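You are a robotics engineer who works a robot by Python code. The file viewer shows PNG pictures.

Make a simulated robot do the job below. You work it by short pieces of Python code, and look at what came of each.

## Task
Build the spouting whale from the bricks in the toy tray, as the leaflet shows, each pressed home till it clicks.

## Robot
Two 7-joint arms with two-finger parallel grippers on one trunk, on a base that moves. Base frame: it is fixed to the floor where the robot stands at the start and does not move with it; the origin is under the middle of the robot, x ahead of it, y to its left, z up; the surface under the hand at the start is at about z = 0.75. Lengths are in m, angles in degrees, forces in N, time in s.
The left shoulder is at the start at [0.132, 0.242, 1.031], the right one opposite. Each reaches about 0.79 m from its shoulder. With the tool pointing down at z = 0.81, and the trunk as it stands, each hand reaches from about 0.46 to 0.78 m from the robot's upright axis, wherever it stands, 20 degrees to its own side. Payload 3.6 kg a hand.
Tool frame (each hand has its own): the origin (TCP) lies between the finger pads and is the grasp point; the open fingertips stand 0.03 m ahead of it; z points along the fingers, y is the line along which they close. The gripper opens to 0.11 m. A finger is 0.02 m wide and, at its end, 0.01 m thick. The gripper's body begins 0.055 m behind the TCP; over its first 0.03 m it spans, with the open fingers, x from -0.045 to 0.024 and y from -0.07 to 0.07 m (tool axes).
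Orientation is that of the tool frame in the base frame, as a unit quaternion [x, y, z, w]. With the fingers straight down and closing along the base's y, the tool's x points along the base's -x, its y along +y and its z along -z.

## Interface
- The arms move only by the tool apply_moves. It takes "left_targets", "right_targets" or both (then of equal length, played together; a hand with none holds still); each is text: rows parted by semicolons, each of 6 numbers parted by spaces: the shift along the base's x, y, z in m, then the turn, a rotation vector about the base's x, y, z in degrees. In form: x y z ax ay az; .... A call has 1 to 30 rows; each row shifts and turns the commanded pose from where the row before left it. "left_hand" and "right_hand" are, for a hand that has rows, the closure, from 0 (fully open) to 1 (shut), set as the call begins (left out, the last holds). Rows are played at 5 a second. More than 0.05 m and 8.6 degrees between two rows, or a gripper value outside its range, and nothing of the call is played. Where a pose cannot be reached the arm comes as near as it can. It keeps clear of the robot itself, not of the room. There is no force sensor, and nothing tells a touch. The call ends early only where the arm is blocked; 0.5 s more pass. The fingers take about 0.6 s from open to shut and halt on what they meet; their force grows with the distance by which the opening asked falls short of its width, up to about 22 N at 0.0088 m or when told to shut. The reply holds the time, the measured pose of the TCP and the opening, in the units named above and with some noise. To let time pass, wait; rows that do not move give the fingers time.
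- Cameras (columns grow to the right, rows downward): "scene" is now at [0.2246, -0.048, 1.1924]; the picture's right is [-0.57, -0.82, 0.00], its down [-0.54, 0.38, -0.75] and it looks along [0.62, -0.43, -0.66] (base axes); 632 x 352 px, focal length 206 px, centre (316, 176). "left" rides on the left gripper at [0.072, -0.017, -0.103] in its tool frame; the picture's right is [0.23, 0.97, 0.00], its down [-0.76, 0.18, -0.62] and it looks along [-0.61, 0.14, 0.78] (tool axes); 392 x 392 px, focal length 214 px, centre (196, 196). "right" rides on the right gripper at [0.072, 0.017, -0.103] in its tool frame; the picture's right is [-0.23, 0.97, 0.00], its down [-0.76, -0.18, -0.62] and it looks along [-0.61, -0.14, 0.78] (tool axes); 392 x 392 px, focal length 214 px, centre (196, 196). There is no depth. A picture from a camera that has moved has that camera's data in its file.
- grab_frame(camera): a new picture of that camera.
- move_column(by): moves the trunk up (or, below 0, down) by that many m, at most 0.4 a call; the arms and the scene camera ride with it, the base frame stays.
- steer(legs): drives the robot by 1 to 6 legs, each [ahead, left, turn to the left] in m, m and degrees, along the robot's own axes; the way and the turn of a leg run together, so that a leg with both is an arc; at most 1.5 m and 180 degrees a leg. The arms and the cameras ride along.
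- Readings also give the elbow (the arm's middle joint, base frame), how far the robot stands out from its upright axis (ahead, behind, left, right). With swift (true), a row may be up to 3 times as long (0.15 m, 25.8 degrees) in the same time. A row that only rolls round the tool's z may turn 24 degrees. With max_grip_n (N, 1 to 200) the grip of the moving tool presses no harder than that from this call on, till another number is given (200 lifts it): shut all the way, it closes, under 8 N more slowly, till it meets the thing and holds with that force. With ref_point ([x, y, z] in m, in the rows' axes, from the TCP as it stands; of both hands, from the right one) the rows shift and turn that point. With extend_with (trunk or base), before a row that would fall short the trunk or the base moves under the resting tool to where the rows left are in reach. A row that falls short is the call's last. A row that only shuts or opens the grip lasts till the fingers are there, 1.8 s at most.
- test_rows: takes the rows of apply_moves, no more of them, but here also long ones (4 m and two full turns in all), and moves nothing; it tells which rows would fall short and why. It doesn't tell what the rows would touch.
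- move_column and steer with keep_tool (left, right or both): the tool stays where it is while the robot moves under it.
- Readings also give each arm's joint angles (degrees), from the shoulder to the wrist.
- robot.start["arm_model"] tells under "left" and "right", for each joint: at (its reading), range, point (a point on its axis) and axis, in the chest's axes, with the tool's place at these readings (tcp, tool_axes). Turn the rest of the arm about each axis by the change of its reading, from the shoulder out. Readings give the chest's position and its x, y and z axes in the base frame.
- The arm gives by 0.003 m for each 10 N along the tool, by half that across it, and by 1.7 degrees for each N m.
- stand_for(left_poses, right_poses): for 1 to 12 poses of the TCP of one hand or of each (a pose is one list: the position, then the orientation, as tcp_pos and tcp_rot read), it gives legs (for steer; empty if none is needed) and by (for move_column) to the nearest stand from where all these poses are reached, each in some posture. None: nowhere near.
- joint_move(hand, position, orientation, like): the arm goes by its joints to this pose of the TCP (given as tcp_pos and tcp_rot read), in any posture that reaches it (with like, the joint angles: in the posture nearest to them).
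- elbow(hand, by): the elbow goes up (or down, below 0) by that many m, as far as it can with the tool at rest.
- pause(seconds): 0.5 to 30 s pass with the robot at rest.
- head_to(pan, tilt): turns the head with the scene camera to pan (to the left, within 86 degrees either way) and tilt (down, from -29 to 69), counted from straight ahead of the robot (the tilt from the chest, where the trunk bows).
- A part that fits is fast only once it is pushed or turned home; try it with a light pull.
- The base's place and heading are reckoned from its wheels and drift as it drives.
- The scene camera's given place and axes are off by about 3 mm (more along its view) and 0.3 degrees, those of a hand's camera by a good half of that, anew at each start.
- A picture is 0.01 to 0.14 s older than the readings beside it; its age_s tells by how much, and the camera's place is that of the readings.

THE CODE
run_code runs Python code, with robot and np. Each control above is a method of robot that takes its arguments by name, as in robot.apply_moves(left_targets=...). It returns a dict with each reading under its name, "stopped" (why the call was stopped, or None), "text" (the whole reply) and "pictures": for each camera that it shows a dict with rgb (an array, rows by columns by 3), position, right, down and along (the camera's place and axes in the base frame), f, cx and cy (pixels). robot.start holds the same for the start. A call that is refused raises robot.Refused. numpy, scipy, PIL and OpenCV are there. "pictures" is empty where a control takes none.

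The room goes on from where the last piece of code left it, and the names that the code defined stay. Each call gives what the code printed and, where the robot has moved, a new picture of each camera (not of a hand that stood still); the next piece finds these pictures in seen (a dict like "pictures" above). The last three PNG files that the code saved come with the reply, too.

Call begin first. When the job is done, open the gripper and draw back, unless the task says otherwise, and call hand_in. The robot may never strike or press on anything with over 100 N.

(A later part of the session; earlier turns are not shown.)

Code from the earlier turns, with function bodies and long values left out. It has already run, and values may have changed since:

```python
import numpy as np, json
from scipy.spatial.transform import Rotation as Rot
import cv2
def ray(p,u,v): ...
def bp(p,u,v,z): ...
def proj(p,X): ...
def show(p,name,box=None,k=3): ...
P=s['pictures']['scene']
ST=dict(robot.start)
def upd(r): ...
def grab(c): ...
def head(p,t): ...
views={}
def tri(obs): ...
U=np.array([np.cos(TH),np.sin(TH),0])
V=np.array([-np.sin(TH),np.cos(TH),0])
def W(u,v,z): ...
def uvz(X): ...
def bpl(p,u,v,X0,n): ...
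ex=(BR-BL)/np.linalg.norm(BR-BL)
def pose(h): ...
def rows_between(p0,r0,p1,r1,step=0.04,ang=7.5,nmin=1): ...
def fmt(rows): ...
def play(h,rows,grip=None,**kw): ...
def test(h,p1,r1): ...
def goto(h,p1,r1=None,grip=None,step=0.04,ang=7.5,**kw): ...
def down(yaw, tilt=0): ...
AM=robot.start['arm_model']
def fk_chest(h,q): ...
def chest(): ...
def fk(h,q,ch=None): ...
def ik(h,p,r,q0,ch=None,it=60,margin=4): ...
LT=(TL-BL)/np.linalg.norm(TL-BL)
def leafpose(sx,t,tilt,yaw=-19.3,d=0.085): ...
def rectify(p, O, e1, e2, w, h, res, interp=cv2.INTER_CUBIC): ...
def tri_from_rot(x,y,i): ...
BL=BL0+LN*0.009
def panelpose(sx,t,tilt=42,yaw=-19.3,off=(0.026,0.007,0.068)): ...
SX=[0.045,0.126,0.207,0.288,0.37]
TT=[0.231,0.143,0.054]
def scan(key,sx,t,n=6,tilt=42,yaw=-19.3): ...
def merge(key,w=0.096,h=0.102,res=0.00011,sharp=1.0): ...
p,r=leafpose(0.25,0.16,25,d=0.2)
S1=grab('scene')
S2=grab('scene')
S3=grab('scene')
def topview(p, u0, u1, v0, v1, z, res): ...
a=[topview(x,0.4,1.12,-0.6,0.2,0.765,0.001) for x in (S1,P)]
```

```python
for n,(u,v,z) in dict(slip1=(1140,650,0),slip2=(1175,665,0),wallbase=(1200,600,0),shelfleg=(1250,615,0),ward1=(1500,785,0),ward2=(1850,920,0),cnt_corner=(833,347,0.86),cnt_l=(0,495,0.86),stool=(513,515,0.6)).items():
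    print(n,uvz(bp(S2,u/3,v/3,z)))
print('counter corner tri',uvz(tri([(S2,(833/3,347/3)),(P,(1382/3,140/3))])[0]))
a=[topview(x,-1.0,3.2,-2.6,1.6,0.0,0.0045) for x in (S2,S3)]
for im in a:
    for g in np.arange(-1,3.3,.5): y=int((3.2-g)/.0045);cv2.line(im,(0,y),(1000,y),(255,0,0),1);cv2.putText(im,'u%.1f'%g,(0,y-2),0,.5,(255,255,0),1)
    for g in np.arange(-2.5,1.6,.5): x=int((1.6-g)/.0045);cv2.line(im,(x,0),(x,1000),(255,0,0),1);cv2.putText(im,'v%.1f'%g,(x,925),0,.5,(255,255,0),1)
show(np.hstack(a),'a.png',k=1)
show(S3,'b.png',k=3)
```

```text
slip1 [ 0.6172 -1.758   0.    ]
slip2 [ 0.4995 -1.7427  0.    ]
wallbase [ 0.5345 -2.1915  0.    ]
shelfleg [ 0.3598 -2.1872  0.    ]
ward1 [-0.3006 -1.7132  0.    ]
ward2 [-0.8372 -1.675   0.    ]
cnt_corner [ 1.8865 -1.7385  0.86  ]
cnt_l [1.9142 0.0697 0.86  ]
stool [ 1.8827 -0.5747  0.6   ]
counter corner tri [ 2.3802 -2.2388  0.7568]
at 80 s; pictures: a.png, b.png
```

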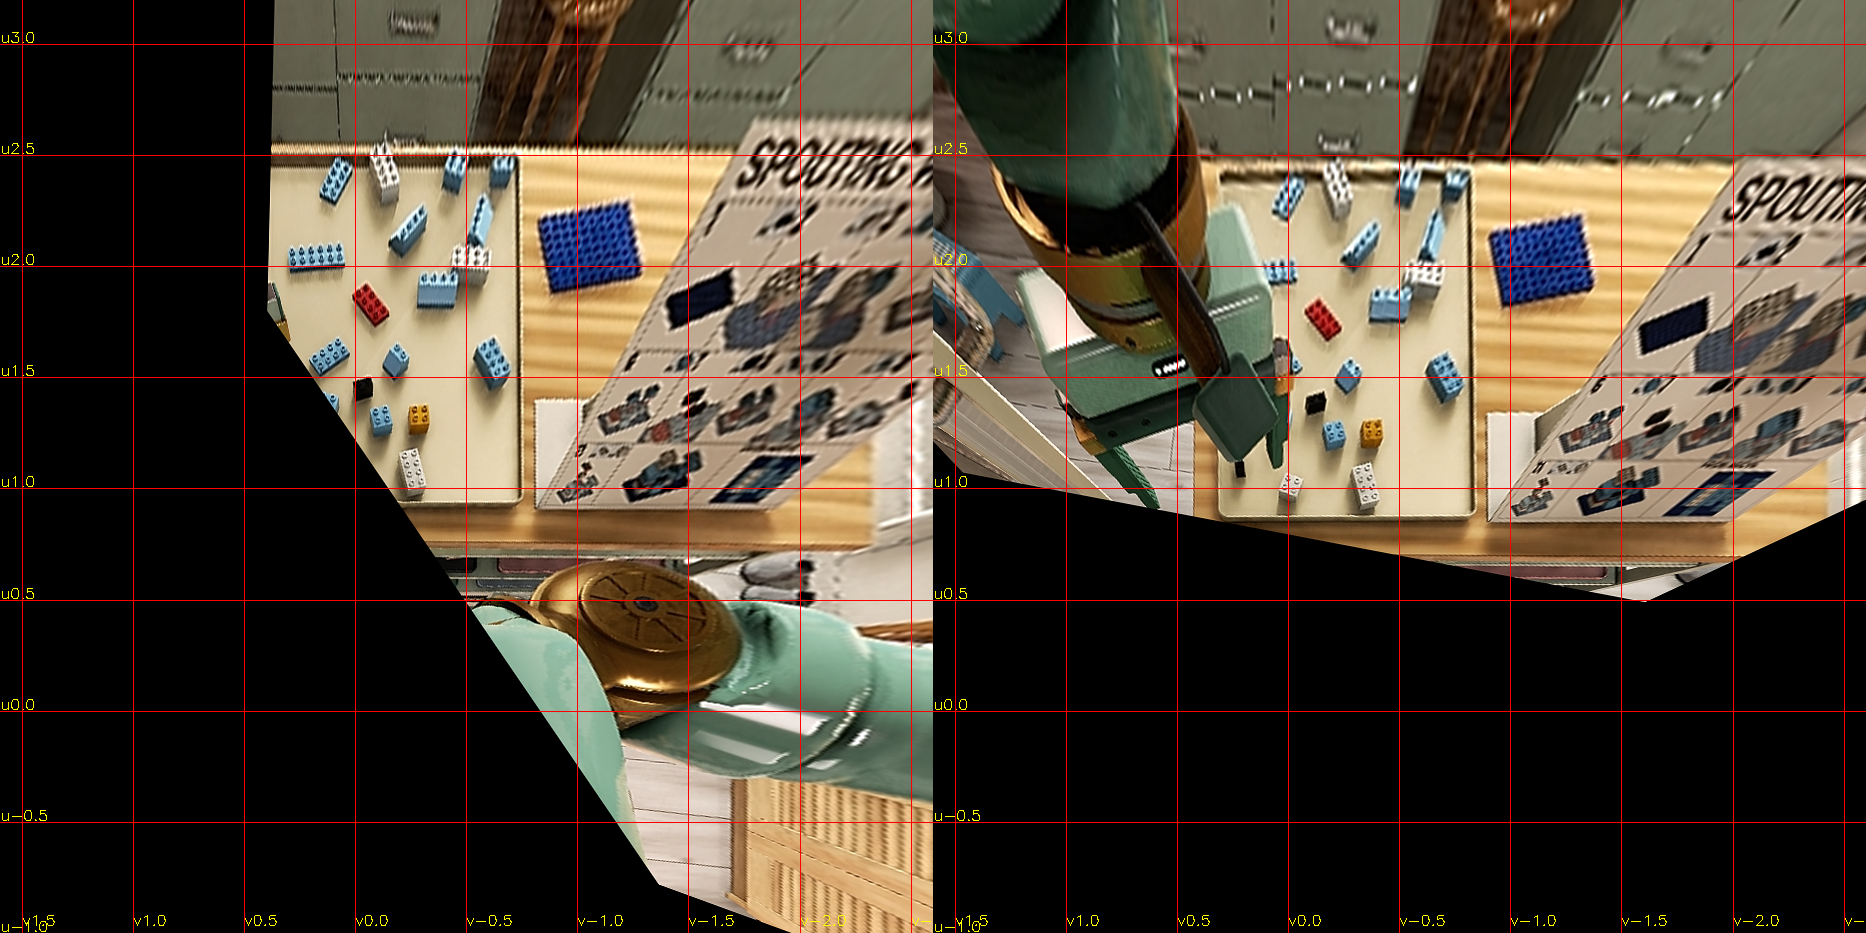

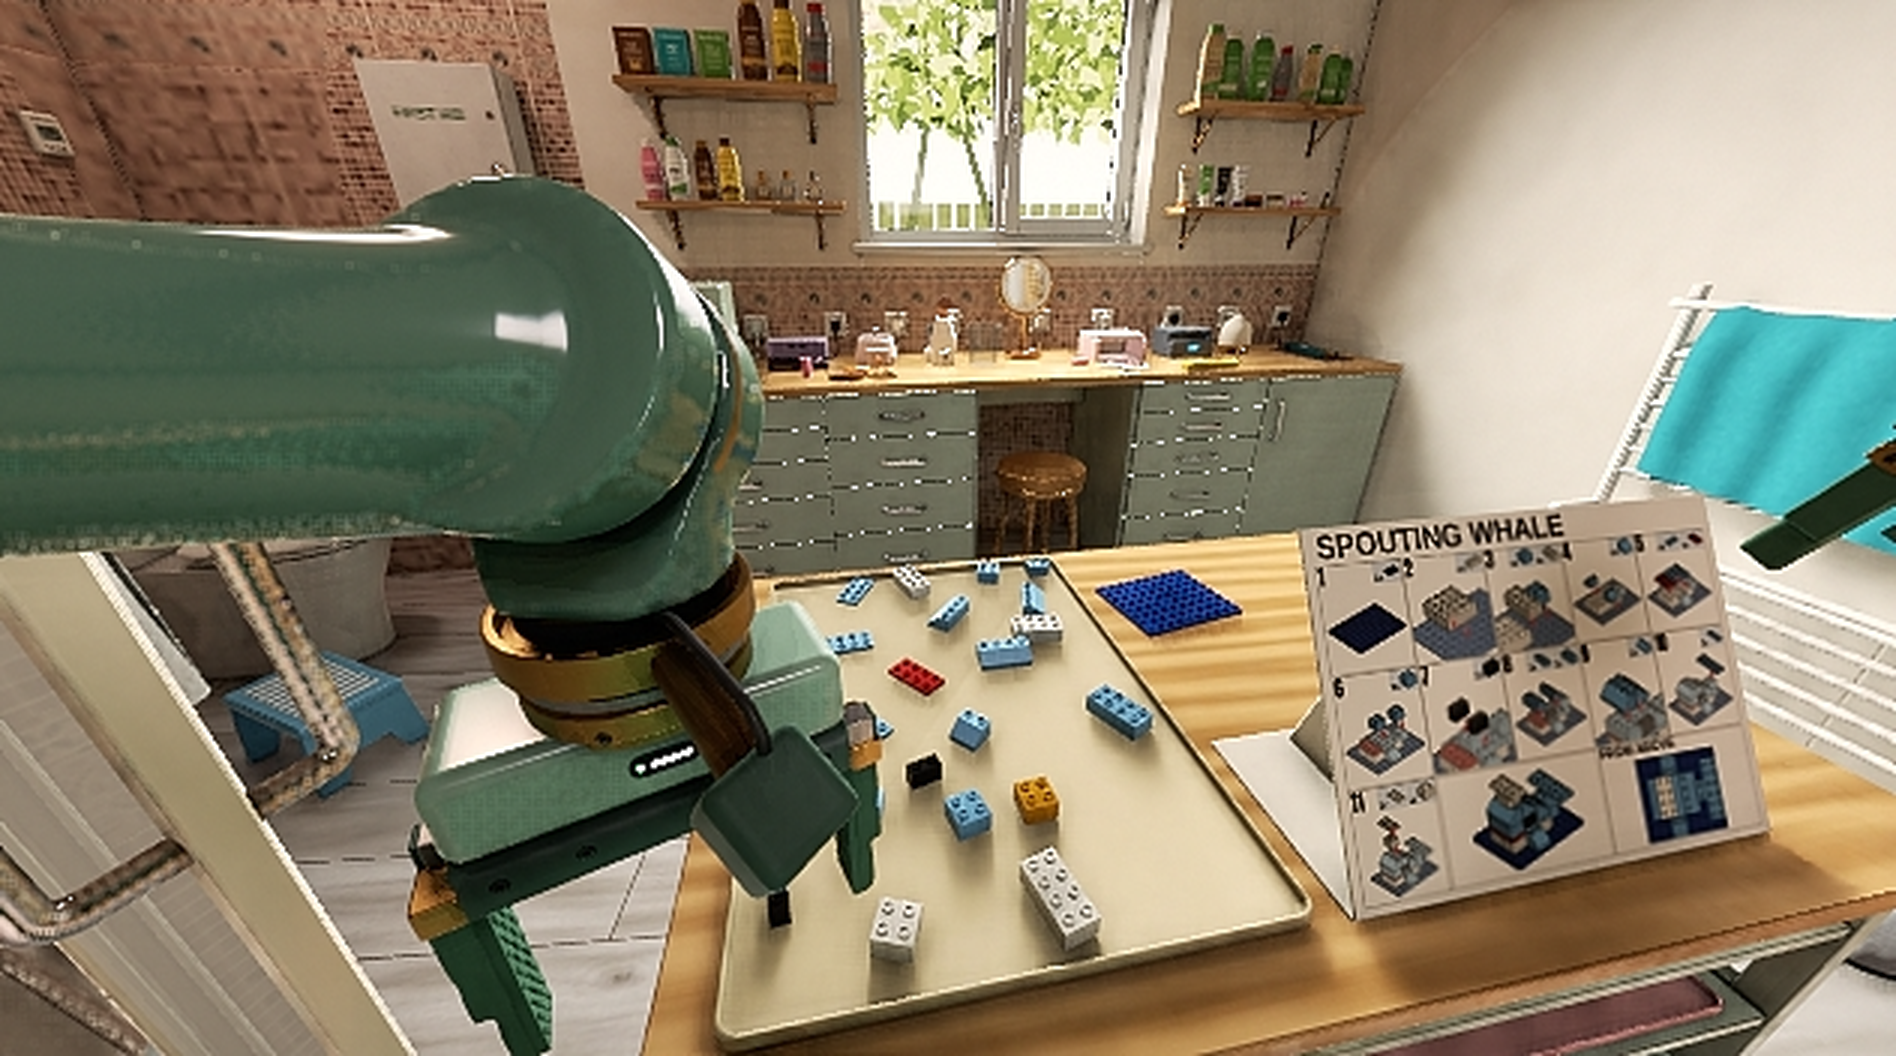

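```python
for x in (0.7,0.75,0.8,0.85,0.9,0.95):
    t=test('right',np.array([x,-0.24,0.79]),down(0)); print(x,t[t.find('('):][:330])
    print('   ',robot.stand_for(right_poses=[[x,-0.24,0.79,0,1,0,0]])['text'].replace('\n',' '))
print(ST['stands out'])
```

```text
0.7 h
    legs: [[0.075, 0.0, 0.0]] by: -0.1
0.75 (row 19: the arm is stretched; short by 0.021 m and 1.0 degrees; the last pose is in reach with the trunk moved by -0.15 m; with extend_with the robot looks for a place from which the rows are in reach)
    legs: [[0.15, 0.0, 0.0]] by: 0.0
0.8 (row 18: the arm is stretched; short by 0.005 m and 0.0 degrees; no clear posture reaches the last pose from here; it does with the base 0.1 m ahead and 0.0 to the left and the trunk moved by -0.15; with extend_with the robot looks for a place from which the rows are in reach)
    legs: [[0.15, 0.0, 0.0]] by: -0.1
0.85 (row 18: the arm is stretched; short by 0.026 m and 1.0 degrees; no clear posture reaches the last pose from here; it does with the base 0.1 m ahead and 0.0 to the left and the trunk moved by -0.15; with extend_with the robot looks for a place from which the rows are in reach)
    legs: [[0.15, 0.0, 0.0], [0.0, 0.0, 15.0]] by: -0.1
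0.9 (row 17: the arm is stretched; short by 0.009 m and 0.0 degrees; no clear posture reaches the last pose from here; it does with the base 0.2 m ahead and 0.0 to the left and the trunk moved by -0.15; with extend_with the robot looks for a place from which the rows are in reach)
    legs: [[0.15, -0.075, 0.0], [0.0, 0.0, 30.0]] by: -0.1
0.95 (row 17: the arm is stretched; short by 0.027 m and 1.0 degrees; no clear posture reaches the last pose from here; it does with the base 0.2 m ahead and 0.0 to the left and the trunk moved by -0.15; with extend_with the robot looks for a place from which the rows are in reach)
    legs: [[0.15, -0.075, 0.0], [0.0, 0.0, 30.0]] by: -0.1
[0.478, 0.27, 0.309, 0.767]
at 80 s; pictures: scene
```

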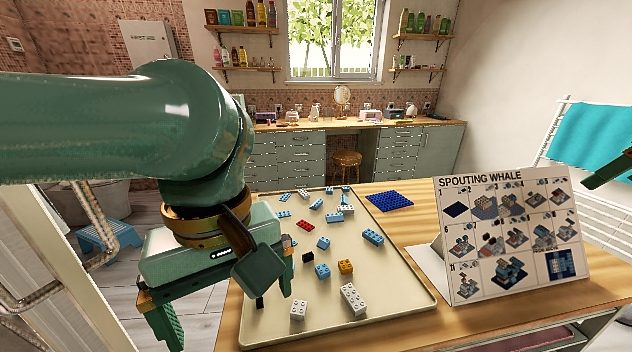

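```python
v=views[(20,35)]
print('handle R',tri([(P,(275/3,560/3)),(S3,(343/3,745/3)),(v,(1458/1.5-632,243/1.5))]))
print('handle L',tri([(S3,(20/3,925/3)),(v,(1393/1.5-632,250/1.5))]))
print('shower corner',bp(v,1190/1.5-632,440/1.5,0))
tgt=np.array([0.27,0.33,1.02])
print(test('left',tgt,down(0)))
q=np.array(ST['left_joint angles'])
p0,r0=pose('left')
for a in np.linspace(0,1,6):
    q,e=ik('left',p0+(tgt-p0)*a,down(0),q);print(q.round(0),round(e,4),fk('left',q)[2][3])
```

```text
handle R (array([0.6306, 0.1155, 0.9601]), [array([-0.3, -1.5]), array([0.3, 1.1]), array([-0.3,  0.2])])
handle L (array([0.5249, 0.1719, 0.9967]), [array([-1. , -1.7]), array([0. , 1.1])])
shower corner [0.4722 1.0389 0.    ]
left hand would fall short: row 6, 7, 8, 9, 10 (row 6: joint 5 at its end (1 is at the shoulder); short by 0.023 m and 0.0 degrees; another posture of the arm reaches the last pose; with extend_with the robot looks for a place from which the rows are in reach)
[ 141.    7.  -93.  101.  154. -102.  124.] 0.0 [0.3954 0.2481 1.201 ]
[ 144.   20.  -93.  117.  156. -101.  126.] 0.0 [0.3787 0.3226 1.2068]
[ 147.   35.  -92.  130.  160. -104.  125.] 0.0 [0.3446 0.3968 1.2012]
[ 166.   50. -108.  139.  160. -100.  111.] 0.0305 [0.258  0.4623 1.2145]
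[ 166.   70. -107.  140.  160. -123.  117.] 0.0993 [0.2104 0.5244 1.1406]
[  59.  135.   -7.  140.  160. -104.   64.] 0.0916 [0.0128 0.4658 1.2148]
at 80 s; pictures: scene
```

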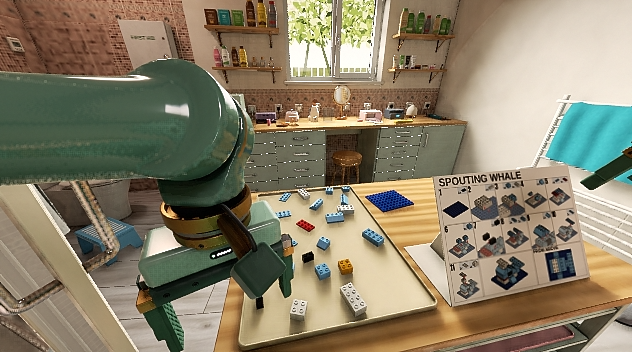

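```python
def steer(legs,**k):
    r=upd(robot.steer(legs=legs,**k)); print(ST['robot x, y, heading'],ST['stands out']); return r
steer([[-0.15,0,0]])
def iks(h,p,r,n=60,ch=None,seed=0):
    g=np.random.default_rng(seed);rg=np.array(AM[h]['range']);out=[]
    for i in range(n):
        q,e=ik(h,p,r,g.uniform(rg[:,0],rg[:,1]),ch,it=80)
        if e<1e-3: out.append((np.min(np.minimum(q-rg[:,0],rg[:,1]-q)),q,fk(h,q,ch)[2][3]))
    return sorted(out,key=lambda x:-x[0])
tgt=np.array([0.36-0.15,0.42,1.0])
for m,q,e in iks('left',tgt,down(20))[:14]: print(round(m),q.round(0),e)
print(ST['text'])
```

```text
[-0.1525, -0.001, -0.2] [0.479, 0.29, 0.309, 0.767]
7 [  44.  124.  -13.  125.  157. -103.   74.] [-0.0671  0.5035  1.1955]
6 [ 41. 133. -16. 125. 158. -94.  64.] [-0.071   0.4767  1.2305]
4 [ 37. 142. -19. 125. 160. -84.  53.] [-0.0689  0.4436  1.2641]
4 [109. -16.  56. 125.  -2. 160.  15.] [0.2885 0.1793 1.0495]
4 [ 109.  -16.   56.  125.  -41. -160.  -24.] [0.2885 0.1794 1.0495]
4 [109. -16.  56. 125.  -2. 160.  15.] [0.2885 0.1793 1.0495]
4 [109. -16.  56. 125.  -2. 160.  15.] [0.2885 0.1793 1.0495]
time: 81.4
left_tcp_pos: [0.2604, -0.0402, 0.9991]
left_tcp_rot: [0.0, 1.0, 0.001, -0.002]
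left_width: 0.1098
left_joint angles: [141.6, 6.7, -93.4, 101.1, 154.6, -102.3, 123.8]
left_elbow: [0.2426, 0.2506, 1.1989]
right_tcp_pos: [0.0947, -0.6968, 1.0735]
right_tcp_rot: [0.165, 0.963, -0.035, 0.21]
right_width: 0.1102
right_joint angles: [78.0, 133.0, -48.8, 84.9, 149.1, -102.8, 15.0]
right_elbow: [-0.1785, -0.4841, 1.1466]
trunk travel left (down, up): [-0.149, 0.614]
robot x, y, heading: [-0.1525, -0.001, -0.2]
stands out: [0.479, 0.29, 0.309, 0.767]
chest position: [-0.0362, 0.0006, 1.0352]
chest axes: [[0.9491, 0.0001, -0.3151], [0.0, 1.0, 0.0003], [0.3151, -0.0003, 0.9491]]
head pan, tilt: [-30.1, 24.9]
at 81 s; pictures: scene, right, left
```

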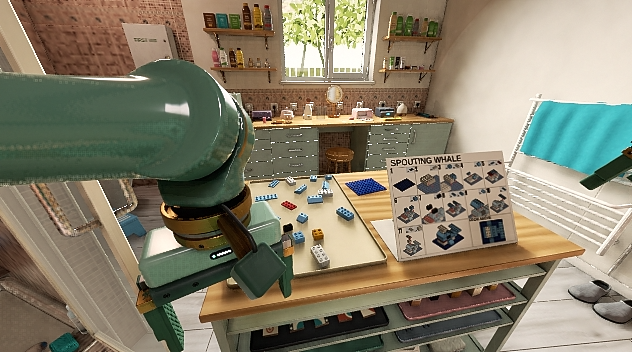

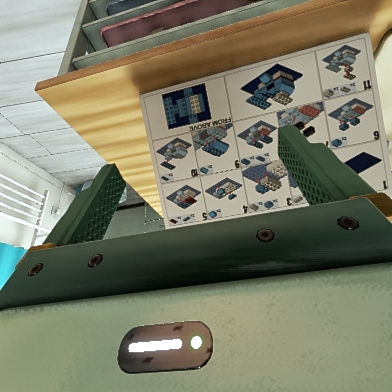

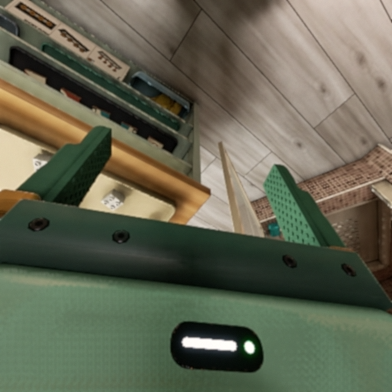

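```python
base=np.array([-0.1525,0,0])
for q in ([20,5,0,130,0,0,0],[40,10,0,135,0,0,0],[10,10,0,138,90,0,0],[60,15,0,135,90,0,0],[60,15,0,135,90,-60,0],[0,15,0,120,90,0,0]):
    T,A,pts,_=fk('left',q);print(q,'tcp',T-base,'z',A[:,2],'x',A[:,0],'elbow',pts[3]-base,'wrist',pts[5]-base)
print(uvz(bp(seen['scene'],570,290,0.03)),uvz(bp(seen['scene'],596,308,0.03)),uvz(bp(seen['scene'],585,251,0.75)),uvz(bp(seen['scene'],200,316,0.75)))
```

```text
[20, 5, 0, 130, 0, 0, 0] tcp [0.5496 0.2449 1.0144] z [ 0.7472 -0.0562  0.6623] x [ 0.6647  0.0668 -0.7442] elbow [0.173  0.2697 0.7194] wrist [0.4075 0.2555 0.8885]
[40, 10, 0, 135, 0, 0, 0] tcp [0.4933 0.2416 1.1774] z [ 0.4002 -0.123   0.9082] x [ 0.9143  0.1228 -0.3862] elbow [0.2753 0.2967 0.7545] wrist [0.4172 0.2649 1.0048]
[10, 10, 0, 138, 90, 0, 0] tcp [0.5051 0.2383 0.9986] z [ 0.7683 -0.1292  0.6271] x [-0.0253 -0.9848 -0.1719] elbow [0.1191 0.2967 0.721 ] wrist [0.359  0.2629 0.8795]
[60, 15, 0, 135, 90, 0, 0] tcp [0.4211 0.241  1.291 ] z [ 0.0743 -0.1832  0.9804] x [ 0.172  -0.9659 -0.1935] elbow [0.3569 0.3233 0.8235] wrist [0.4069 0.2759 1.1047]
[60, 15, 0, 135, 90, -60, 0] tcp [0.4808 0.124  1.1919] z [ 0.3881 -0.7993  0.4589] x [ 0.4557 -0.2663 -0.8494] elbow [0.3569 0.3233 0.8235] wrist [0.4069 0.2759 1.1047]
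[0, 15, 0, 120, 90, 0, 0] tcp [0.5395 0.2679 0.7951] z [ 0.9741 -0.1295  0.1859] x [-0.0815 -0.9659 -0.2458] elbow [0.0677 0.3233 0.734 ] wrist [0.3544 0.2925 0.7598]
[ 0.6474 -1.7351  0.03  ] [ 0.533  -1.7381  0.03  ] [ 0.4034 -0.9001  0.75  ] [0.4163 0.1815 0.75  ]
at 81 s; pictures: none, as the robot has not moved
```

```python
q0=np.array(ST['left_joint angles']);q1=np.array([44,124,-13,125,157,-103,74.])
mx=0
for a in np.linspace(0,1,7):
    T,A,pts,_=fk('left',q0+(q1-q0)*a);print(T,pts[5],pts[3]);mx=max(mx,T[0],pts[:,0].max())
if mx<0.38:
    r=upd(robot.joint_move(hand='left',position=list(tgt),orientation=list(down(20).as_quat()),like=list(q1)))
    print(r['text'])
```

```text
[ 0.2599 -0.0388  0.9991] [ 0.2603 -0.0389  1.1891] [0.2451 0.2499 1.1997]
[0.2889 0.0203 1.0149] [0.3249 0.0817 1.1912] [0.2605 0.3547 1.1197]
[0.3186 0.113  1.0047] [0.3564 0.2195 1.1575] [0.2188 0.4475 1.0439]
[0.3211 0.2215 0.9779] [0.3364 0.3459 1.1208] [0.1328 0.5163 1.0056]
[0.2901 0.3214 0.9598] [0.281  0.4317 1.1143] [0.0335 0.5516 1.0239]
[0.2442 0.3908 0.9679] [0.2285 0.4574 1.1453] [-0.0419  0.5478  1.0953]
[0.2103 0.4172 0.9968] [0.2112 0.4194 1.1868] [-0.0653  0.5048  1.1939]
time: 85.3
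left_tcp_pos: [0.2103, 0.42, 0.9994]
left_tcp_rot: [-0.173, 0.985, 0.0, -0.002]
left_width: 0.1098
left_joint angles: [42.7, 126.7, -13.5, 124.5, 157.0, -100.7, 71.0]
left_elbow: [-0.0679, 0.497, 1.207]
right_tcp_pos: [0.0932, -0.6979, 1.0753]
right_tcp_rot: [0.166, 0.963, -0.036, 0.211]
right_width: 0.1102
right_joint angles: [78.0, 133.0, -48.8, 85.0, 149.0, -102.7, 15.1]
right_elbow: [-0.1785, -0.4841, 1.1466]
trunk travel left (down, up): [-0.149, 0.614]
robot x, y, heading: [-0.1523, -0.001, -0.2]
stands out: [0.421, 0.29, 0.572, 0.766]
chest position: [-0.037, 0.0004, 1.0364]
chest axes: [[0.9496, -0.0002, -0.3135], [0.0002, 1.0, 0.0], [0.3135, -0.0001, 0.9496]]
head pan, tilt: [-30.1, 24.9]
at 85 s; pictures: scene, left
```

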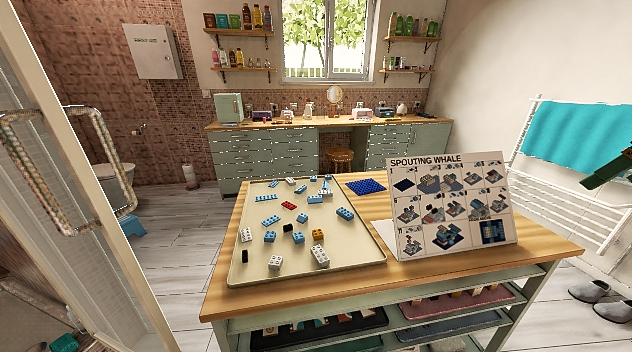

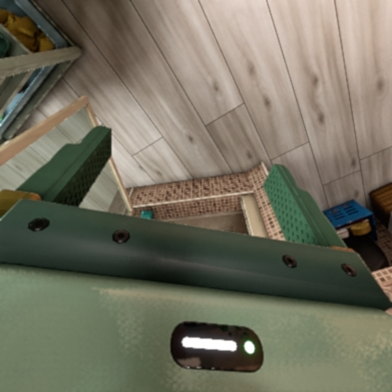

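```python
tg=np.array([0.27,-0.25,1.0])
print(test('right',tg,down(0,-25)))
goto('right',tg,down(0,-25))
B=grab('right');bx,by,bh=ST['robot x, y, heading']
im=rectify(B,np.array([bx+0.5,by+0.5,0.2]),np.array([0,-1.,0]),np.array([-1.,0,0]),1.0,1.0,0.00125)
for rr in (0.25,0.3): cv2.circle(im,(400,400),int(rr/0.00125),(255,0,0),1)
show(im,'a.png',k=1);print(ST['right_joint angles'])
```

```text
right hand would fall short: row 8, 9, 10, 11, 12, 13 (row 8: joint 5 at its end (1 is at the shoulder); short by 0.028 m and 3.0 degrees; another posture of the arm reaches the last pose; with extend_with the robot looks for a place from which the rows are in reach)
goto err [-0.0773 -0.198   0.0322] 23.956373491573487
[43.6, 135.9, -17.4, 119.4, 163.8, -103.6, 50.3]
at 87 s; pictures: scene, right, a.png
```

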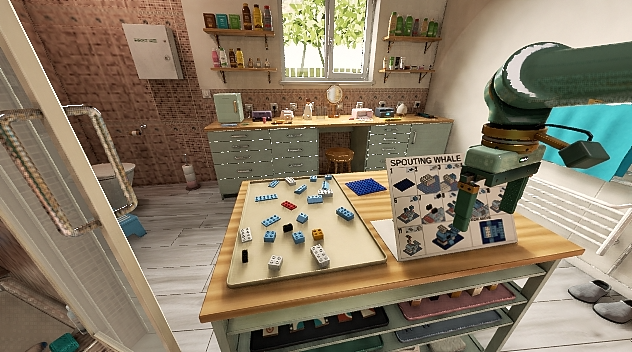

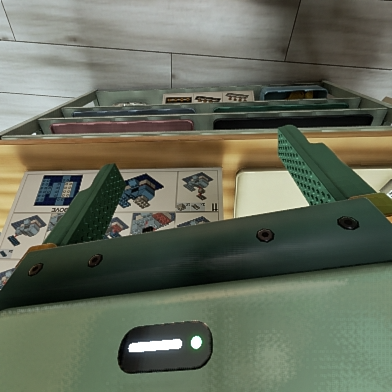

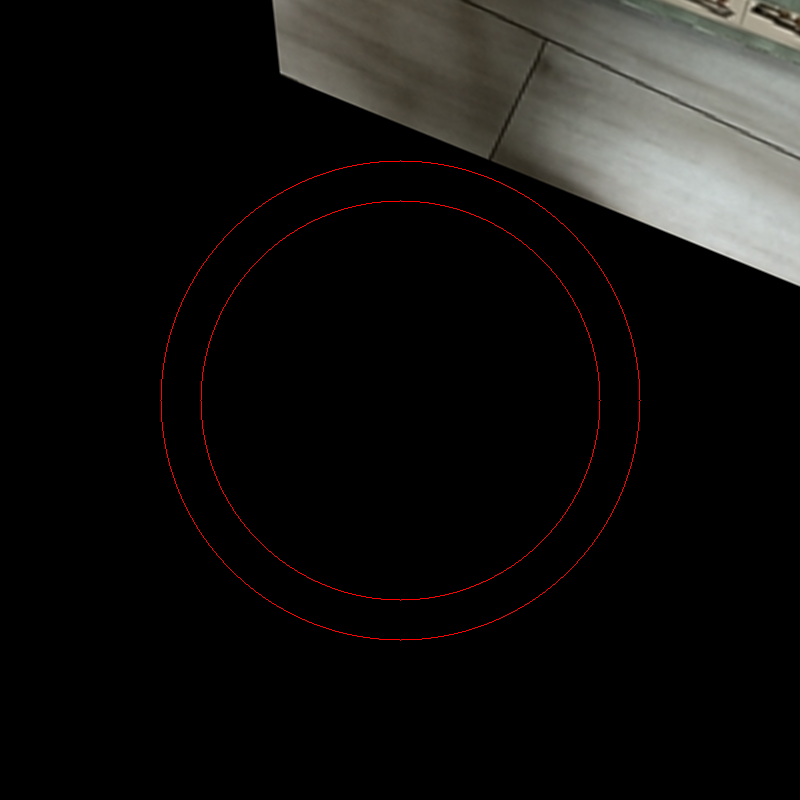

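```python
CH0=(np.array([0.1124,0,1.0375]),np.array(robot.start['chest axes']).T)
for pt in ([0.45,-0.1,0.79],[0.55,-0.24,0.79],[0.5,-0.5,0.79],[0.6,0.0,0.79],[0.4,-0.3,0.79]):
    sol=iks('right',np.array(pt),down(0),n=50,ch=CH0)
    print(pt)
    for br in (1,-1):
        ss=[x for x in sol if np.sign(x[1][5])==br]
        for m,q,e in ss[:3]: print('   ',br,round(m),q.round(0),e.round(2))
```

```text
[0.45, -0.1, 0.79]
    1 24 [ 104.   33.  -95.  120. -129.  103. -125.] [ 0.41 -0.39  1.01]
    1 24 [  99.   33.  -90.  120. -134.  108. -128.] [ 0.41 -0.39  0.99]
    1 12 [  84.   31.  -74.  120. -152.  129. -142.] [ 0.39 -0.38  0.93]
    -1 24 [  89.   32.  -79.  120.  118. -122.  127.] [ 0.4  -0.38  0.94]
    -1 24 [ 129.   25. -123.  120.  115.  -71.  107.] [ 0.41 -0.35  1.12]
    -1 18 [ 134.   22. -129.  120.  117.  -64.  104.] [ 0.41 -0.34  1.14]
[0.55, -0.24, 0.79]
    1 19 [ 113.   47. -106.  102. -117.   92. -153.] [ 0.36 -0.45  1.04]
    1 11 [ 134.   38. -136.  102.  -93.   68. -147.] [ 0.37 -0.42  1.12]
    1 10 [  95.   48.  -82.  102. -134.  110. -162.] [ 0.36 -0.45  0.98]
    -1 42 [  97.   48.  -84.  102.  117. -108.   88.] [ 0.36 -0.45  0.99]
    -1 17 [ 130.   41. -130.  102.  123.  -74.   73.] [ 0.37 -0.43  1.11]
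    -1 14 [  67.   37.  -42.  102.  123. -150.  107.] [ 0.34 -0.41  0.88]
[0.5, -0.5, 0.79]
    1 18 [133.   2. 129.  94.  45.  61.  87.] [ 0.42 -0.28  1.15]
    1 13 [100. -10.  89.  94.  63. 109.  61.] [ 0.44 -0.22  0.99]
    1 10 [  47.   68.  -20.   94. -154.  127.  146.] [ 0.22 -0.53  0.93]
    -1 47 [  81.   79.  -67.   94.  117. -104.   47.] [ 0.21 -0.54  1.  ]
    -1 46 [  53.   73.  -31.   94.  116. -118.   52.] [ 0.21 -0.53  0.96]
    -1 34 [-25. 113.  18.  94. 127. -73.  32.] [ 0.24 -0.53  1.11]
[0.6, 0.0, 0.79]
    1 25 [ 107.    5.  -98.   68. -119.   99. -147.] [ 0.44 -0.24  1.02]
    1 24 [ 105.    5.  -95.   68. -122.  101. -148.] [ 0.44 -0.24  1.01]
    1 18 [  98.    5.  -84.   68. -137.  111. -154.] [ 0.44 -0.24  0.98]
    -1 28 [  97.    5.  -82.   68.  114. -113.   99.] [ 0.44 -0.24  0.98]
    -1 24 [ 118.    1. -118.   68.  134.  -82.   84.] [ 0.44 -0.22  1.07]
    -1 23 [ 121.   -0. -123.   68.  138.  -78.   81.] [ 0.44 -0.22  1.08]
[0.4, -0.3, 0.79]
    1 8 [ -25.  121.   22.  136. -110.   66. -134.] [ 0.27 -0.5   1.14]
    1 8 [  70.   73.  -60.  136. -139.  113. -158.] [ 0.23 -0.53  0.97]
    1 8 [ 128.   73. -123.  136. -123.   90. -144.] [ 0.24 -0.53  1.05]
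    -1 8 [-19. 134.  10. 136. 106. -49.  76.] [ 0.29 -0.46  1.19]
    -1 8 [  68.   73.  -58.  136.  115. -114.   97.] [ 0.23 -0.53  0.97]
    -1 8 [-19. 133.  11. 136. 106. -51.  77.] [ 0.28 -0.47  1.19]
at 87 s; pictures: none, as the robot has not moved
```

```python
def goto(h,p1,r1=None,grip=None,step=0.04,ang=7.5,check=True,**kw):
    p0,r0=pose(h)
    if r1 is None: r1=r0
    rows=rows_between(p0,r0,p1,r1,step,ang)
    if check and (np.linalg.norm(np.array(p1)-p0)>0.02 or (r1*r0.inv()).magnitude()>0.1):
        t=test(h,p1,r1)
        if 'every row is in reach' not in t: raise RuntimeError(t)
    r=play(h,rows,grip,**kw)
    p,q=pose(h); e=p-np.array(p1); ea=np.degrees((q*r1.inv()).magnitude())
    if np.linalg.norm(e)>0.004 or ea>1.5: print('goto err',e,ea)
    return r
goto('right',np.array([0.24,-0.36,0.92]),down(0))
print(ST['right_joint angles'])
goto('right',np.array([0.24,-0.36,0.92]),down(110))
print(ST['right_joint angles'])
B=grab('right');bx,by,bh=ST['robot x, y, heading']
im=rectify(B,np.array([bx+0.5,by+0.5,0.2]),np.array([0,-1.,0]),np.array([-1.,0,0]),1.0,1.0,0.00125)
for rr in (0.25,0.3): cv2.circle(im,(400,400),int(rr/0.00125),(255,0,0),1)
show(im,'a.png',k=1)
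```

```text
[19.2, 120.7, 1.5, 132.5, 140.1, -85.7, 63.4]
goto err [-0.0014 -0.0039 -0.0011] 0.513108704609297
[12.3, 100.8, 18.4, 132.2, 143.0, -111.9, -28.9]
at 92 s; pictures: scene, right, a.png
```

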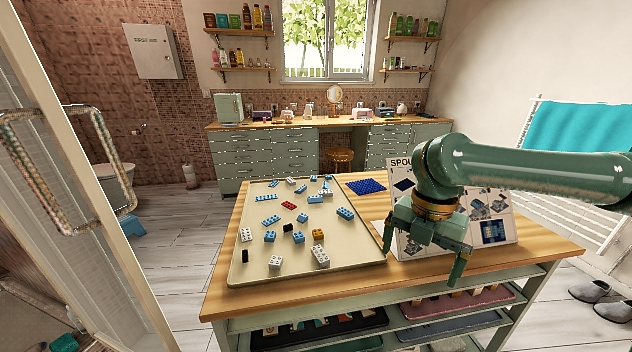

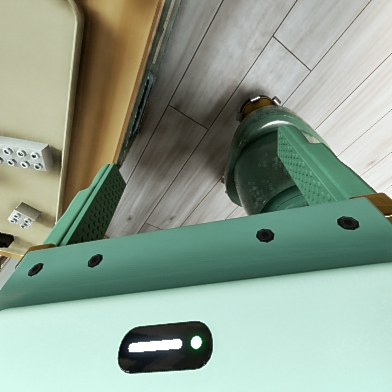

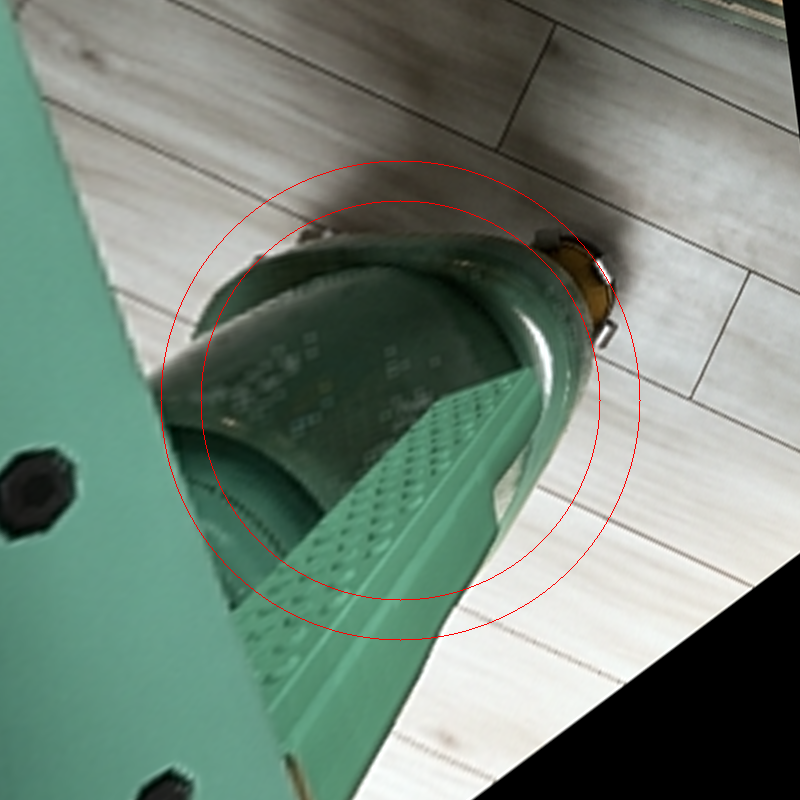

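```python
goto('right',np.array([0.27,-0.2,0.93]),down(-19.3))
bx,by,bh=ST['robot x, y, heading']
steer([[0.089-bx,0.043-by,0]])
head(-25,45)
def leafdist(X):
    d=X-BL; a=np.clip(d@ex,0,0.415);b=np.clip(d@LT,0,0.305)
    return np.linalg.norm(d-a*ex-b*LT)
def armclear(h='right',q=None):
    T,A,pts,_=fk(h,ST[h+'_joint angles'] if q is None else q)
    S=[pts[1]+(pts[3]-pts[1])*a for a in np.linspace(0,1,7)]+[pts[3]+(pts[5]-pts[3])*a for a in np.linspace(0,1,7)]+[pts[5]+(T-pts[5])*a for a in np.linspace(0,1,4)]
    return min(leafdist(x) for x in S)
print(ST['right_joint angles'],uvz(np.array(ST['right_elbow'])),uvz(pose('right')[0]),armclear())
```

```text
[0.0923, 0.0477, 0.1] [0.475, 0.314, 0.572, 0.503]
[-13.4, 139.9, 42.1, 130.4, 143.4, -75.0, 104.6] [ 0.4771 -0.2397  1.234 ] [0.5342 0.024  0.9312] 0.27266398452168333
at 101 s; pictures: scene, right, left
```

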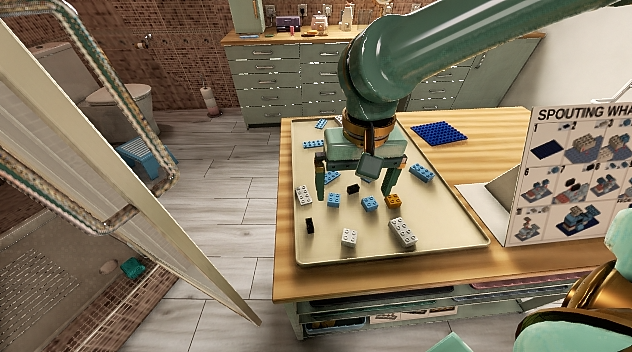

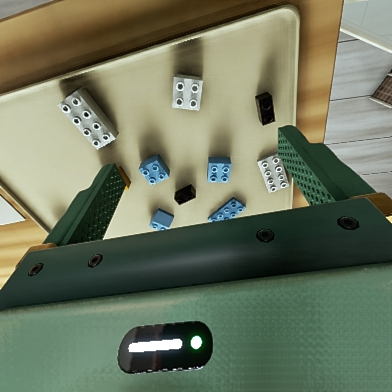

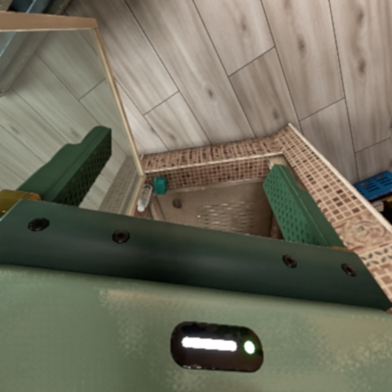

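```python
CAL=[]
def look(X,yaw,z,dx=0.02):
    r=down(yaw); p=np.array([X[0],X[1],z])-r.apply([dx,0,0])
    goto('right',p,r); f=grab('right'); f['tcp']=pose('right'); return f
X=W(0.522,-0.108,0)
for yaw,z in [(-19,0.83),(30,0.83),(75,0.83),(120,0.84),(75,0.88),(-19,0.88),(-55,0.84)]:
    try:
        CAL.append(look(X,yaw,z)); print(yaw,ST['right_joint angles'],round(armclear(),3))
    except RuntimeError as e: print(yaw,e)
show(np.vstack([np.hstack([c['rgb'][10:190,110:290] for c in CAL[i:i+3]]) for i in (0,3)]),'a.png',k=3.4)
```

```text
-19 [-11.1, 107.9, 19.8, 138.4, 117.3, -84.6, 98.9] 0.162
30 [-16.4, 109.2, 27.4, 140.6, 118.1, -86.0, 54.9] 0.163
75 [-19.8, 106.9, 31.9, 143.7, 118.1, -89.3, 14.5] 0.162
120 right hand would fall short: row 4, 6 (row 4: joint 4 at its end (1 is at the shoulder); short by 0.005 m and 6.0 degrees; the last pose is in reach with the trunk moved by 0.05 m; with extend_with the robot looks for a place from which the rows are in reach)
75 [-8.5, 107.3, 32.8, 142.9, 132.1, -96.1, 14.7] 0.183
-19 [1.0, 110.2, 18.0, 138.1, 129.5, -89.9, 98.5] 0.184
-55 [0.7, 109.7, 8.5, 139.4, 119.1, -82.3, 131.1] 0.172
at 111 s; pictures: scene, right, a.png
```

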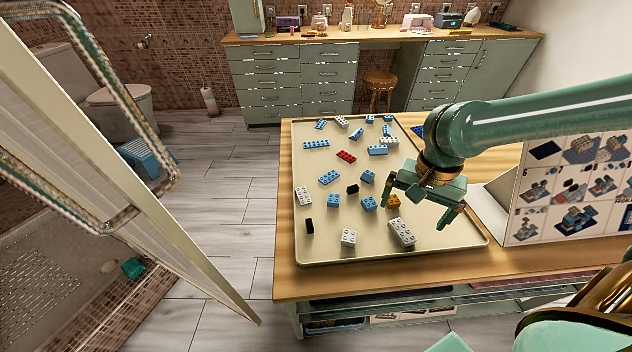

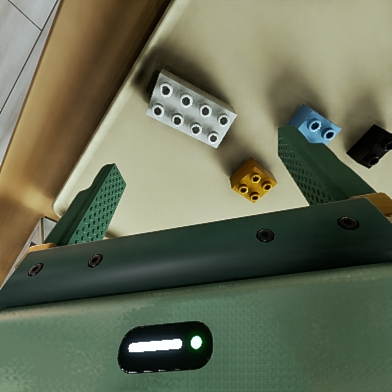

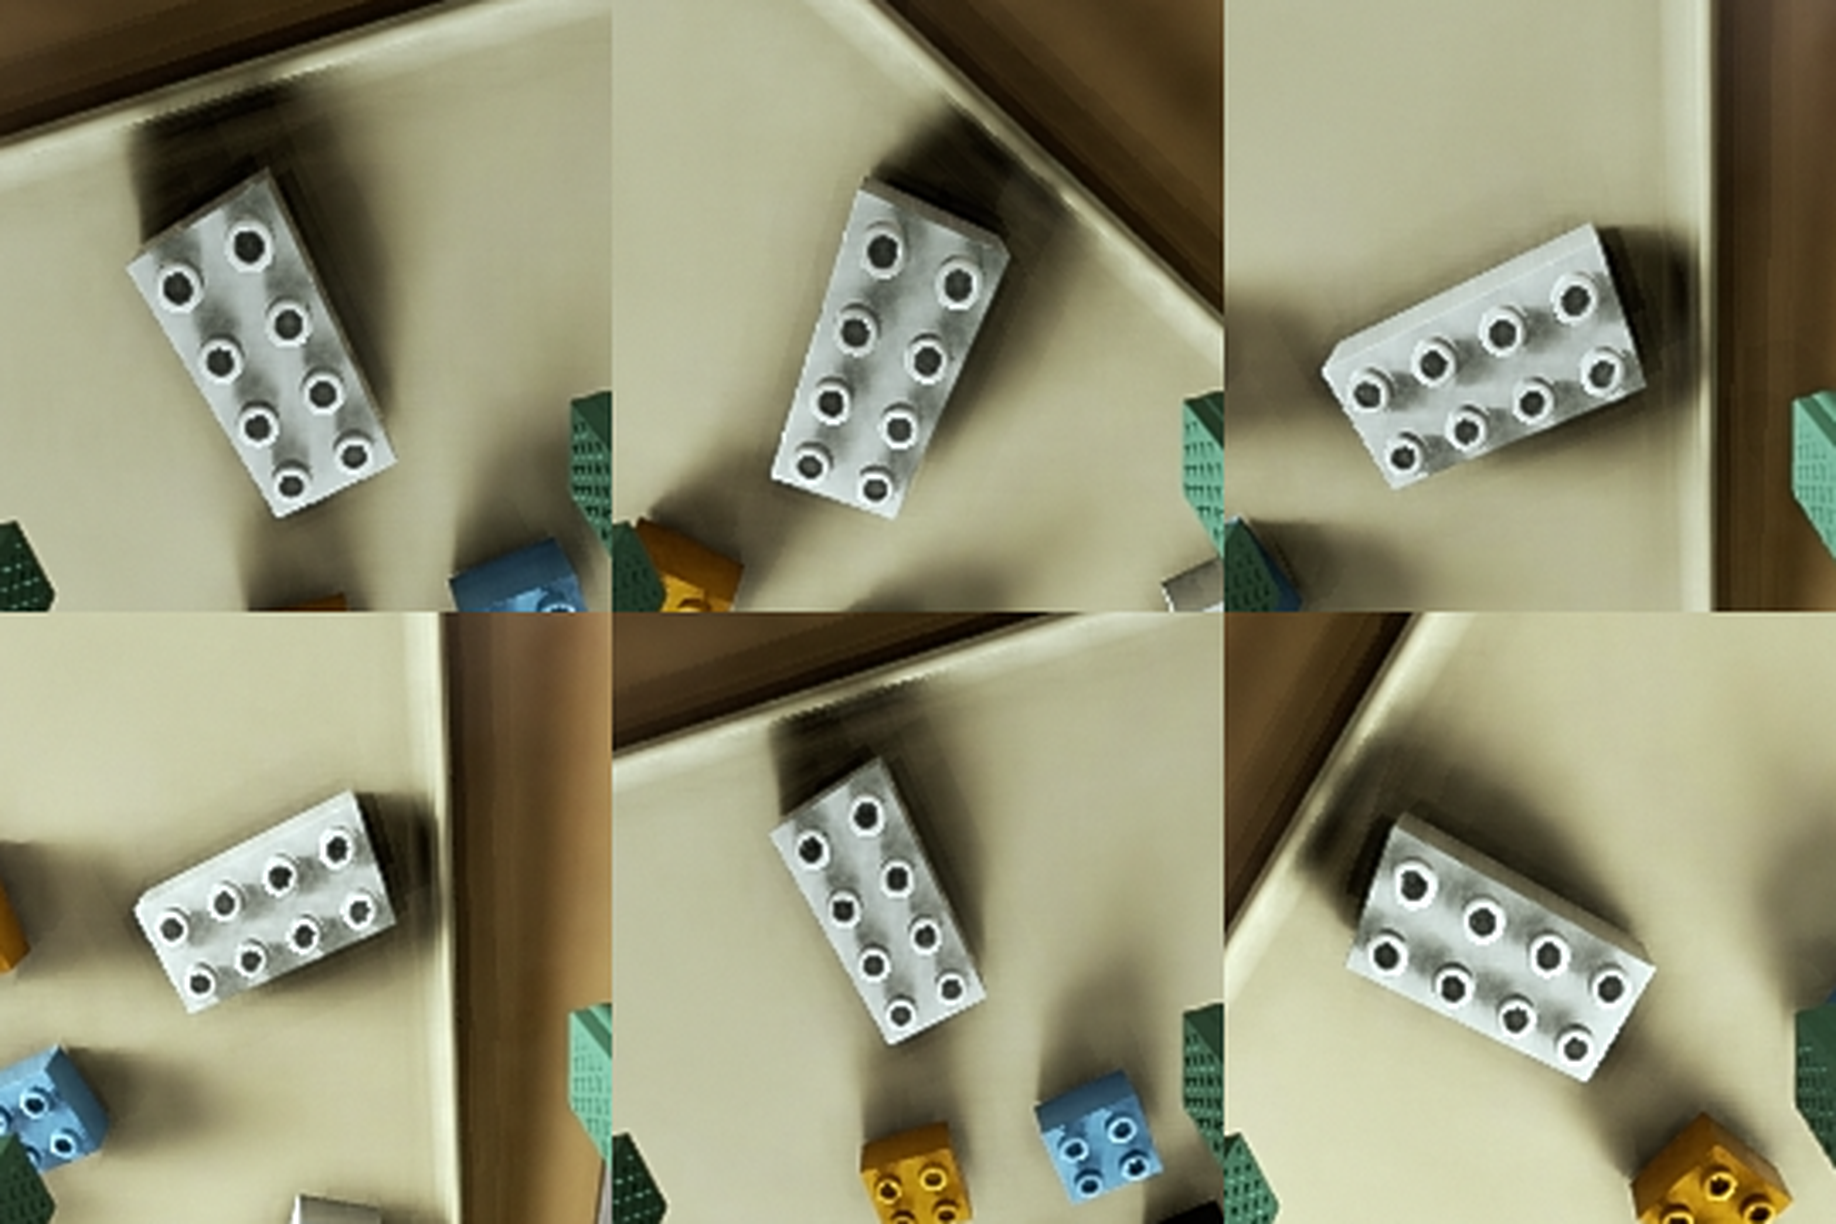

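```python
from scipy.optimize import least_squares
from scipy import ndimage as ndi
CC=np.zeros(6)   # camera mount correction: rotvec (cam axes, rad), shift (cam axes, m)
def corr(p,cc=None):
    cc=CC if cc is None else cc
    M=np.stack([p['right'],p['down'],p['along']],1); M=Rot.from_matrix(M).as_matrix()
    M2=M@Rot.from_rotvec(cc[:3]).as_matrix()
    q=dict(p);q['position']=np.array(p['position'])+M@cc[3:6];q['right'],q['down'],q['along']=M2.T
    return q
def ringT(res,r0=0.0027,r1=0.0046):
    n=int(r1/res)+1;y,x=np.mgrid[-n:n+1,-n:n+1]*res;r=np.hypot(x,y)
    inner=np.clip((r0-r)/res+.5,0,1);ring=np.clip((r1-r)/res+.5,0,1)-inner
    return (ring/ring.sum()-inner/inner.sum()).astype(np.float32)
def logimg(p):
    if 'L' not in p: p['L']=np.log(p['rgb'].astype(np.float32).mean(2)+12)
    return p['L']
def find_stud(p,X,e1,e2,rad=0.003,res=0.0002):
    T=ringT(res);n=T.shape[0]//2+int(rad/res)+1
    g=np.arange(-n,n+1)*res
    G=X+g[None,:,None]*e1+g[:,None,None]*e2
    uv=proj(p,G).astype(np.float32)-0.5
    if uv.min()<0 or uv.max()>391: return None
    a=cv2.remap(logimg(p),uv[...,0],uv[...,1],cv2.INTER_CUBIC)
    sc=cv2.matchTemplate(a,T,cv2.TM_CCORR)
    nc=cv2.matchTemplate(a,T,cv2.TM_CCOEFF_NORMED)
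    iy,ix=np.unravel_index(np.argmax(sc),sc.shape);m=sc.shape[0]//2
    if min(iy,ix)==0 or max(iy,ix)==2*m: return None
    sub=lambda a,b,c: 0.5*(a-c)/(a-2*b+c)
    dx=(ix-m+sub(*sc[iy,ix-1:ix+2]))*res;dy=(iy-m+sub(*sc[iy-1:iy+2,ix]))*res
    return proj(p,X+dx*e1+dy*e2),float(sc[iy,ix]),float(nc[iy,ix])
c0=[(178,287),(248,245),(291,485),(353,455)]
c2=[(1574,299),(1601,373),(1368,393),(1405,456)]
cv_=lambda x,y,i:((x-612*(i%3))/3.4+110,(y-612*(i//3))/3.4+10)
pts=[tri([(CAL[0],cv_(*a,0)),(CAL[2],cv_(*b,2))]) for a,b in zip(c0,c2)]
for X,e in pts: print(X,e)
Xs=np.array([x for x,e in pts]);ctr=Xs.mean(0);d=(Xs[2]+Xs[3]-Xs[0]-Xs[1])/2;yaw=np.arctan2(d[1],d[0]);print(ctr,np.linalg.norm(d)/3,np.degrees(yaw))
grid=np.array([[i-1.5,j-.5,0] for i in range(4) for j in range(2)])
Rz=lambda a:Rot.from_euler('z',a).as_matrix()
obs=[]
for k,c in enumerate(CAL):
    for g in grid:
        f=find_stud(c,ctr+Rz(yaw)@g*0.016,Rz(yaw)[:,0],Rz(yaw)[:,1],rad=0.005)
        if f: obs.append((k,g,f[0]))
print(len(obs))
def res_(x,prior=True):
    cs=[corr(c,x[5:11]) for c in CAL]
    r=[proj(cs[k],x[:3]+Rz(x[3])@g*x[4])-uv for k,g,uv in obs]
    return np.r_[np.ravel(r)/0.3,x[5:8]/0.004,x[8:11]/0.002]
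o=least_squares(res_,np.r_[ctr,yaw,0.016,np.zeros(6)],x_scale=1e-3)
print(o.x*1000); rr=o.fun[:-6].reshape(-1,2)*.3
for k in range(len(CAL)): 
    m=np.array([a[0]==k for a in obs]);print(k,rr[m].mean(0),rr[m].std(0))
```

```text
[ 0.4343 -0.2817  0.7734] [array([1.1, 1.4]), array([ 1.3, -1. ])]
[ 0.4355 -0.2654  0.774 ] [array([1.1, 1.5]), array([ 1.3, -0.9])]
[ 0.4832 -0.2857  0.7742] [array([0.7, 0.9]), array([ 0.9, -0.8])]
[ 0.4842 -0.2694  0.7746] [array([0.7, 0.9]), array([ 0.8, -0.8])]
[ 0.4593 -0.2755  0.774 ] 0.016304561086477782 -4.719953383297454
48
[ 459.3546 -274.8125  781.8341  -78.19     15.6431   -9.969    -3.4441   -2.2819    1.1442    0.1121    1.9486]
0 [0.5325 0.3113] [0.1177 0.0538]
1 [-0.475   0.3847] [0.1347 0.137 ]
2 [ 0.432  -0.2248] [0.1042 0.046 ]
3 [ 0.1324 -0.3012] [0.1148 0.0353]
4 [-0.0041  0.6894] [0.072  0.0902]
5 [-0.6278 -0.8504] [0.0906 0.0802]
at 111 s; pictures: none, as the robot has not moved
```

```python
X=W(0.522,-0.108,0)
r=down(0); goto('right',np.array([ctr[0]+0.02,ctr[1],0.83]),r)
print('tgt',ctr[0]+0.02,ctr[1])
for i in range(8):
    f=grab('right')
    uv=[find_stud(f,ctr+Rz(yaw)@g*0.016,Rz(yaw)[:,0],Rz(yaw)[:,1],rad=0.005)[0] for g in grid]
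    print(ST['time'],f['age_s'],ST['right_tcp_pos'],ST['right_tcp_rot'],f['position'],f['along'],np.mean(uv,0))
    if i in(2,5): upd(robot.pause(seconds=1))
```

```text
tgt 0.4792938190903342 -0.27554475826243485
113.2 0.09 [0.4803, -0.2756, 0.8294] [0.0, 1.0, 0.002, -0.002] [ 0.4084 -0.2601  0.9327] [ 0.6028 -0.139  -0.7856] [190.1574 117.1769]
113.2 0.09 [0.4803, -0.2756, 0.8294] [0.0, 1.0, 0.002, -0.002] [ 0.4084 -0.2601  0.9327] [ 0.6028 -0.139  -0.7856] [190.1576 117.1881]
113.2 0.09 [0.4803, -0.2756, 0.8294] [0.0, 1.0, 0.002, -0.002] [ 0.4084 -0.2601  0.9327] [ 0.6028 -0.139  -0.7856] [190.1568 117.1868]
114.2 0.086 [0.4804, -0.2755, 0.8293] [0.001, 1.0, 0.001, -0.002] [ 0.4074 -0.2584  0.9322] [ 0.6036 -0.1402 -0.7848] [189.9902 117.1801]
114.2 0.086 [0.4804, -0.2755, 0.8293] [0.001, 1.0, 0.001, -0.002] [ 0.4074 -0.2584  0.9322] [ 0.6036 -0.1402 -0.7848] [189.9919 117.1803]
114.2 0.086 [0.4804, -0.2755, 0.8293] [0.001, 1.0, 0.001, -0.002] [ 0.4074 -0.2584  0.9322] [ 0.6036 -0.1402 -0.7848] [189.9897 117.1808]
115.2 0.082 [0.4804, -0.2755, 0.8293] [0.001, 1.0, 0.001, -0.002] [ 0.4074 -0.2584  0.9322] [ 0.6036 -0.1403 -0.7848] [189.9925 117.206 ]
115.2 0.082 [0.4804, -0.2755, 0.8293] [0.001, 1.0, 0.001, -0.002] [ 0.4074 -0.2584  0.9322] [ 0.6036 -0.1403 -0.7848] [189.9926 117.2056]
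at 115 s; pictures: scene, right
```

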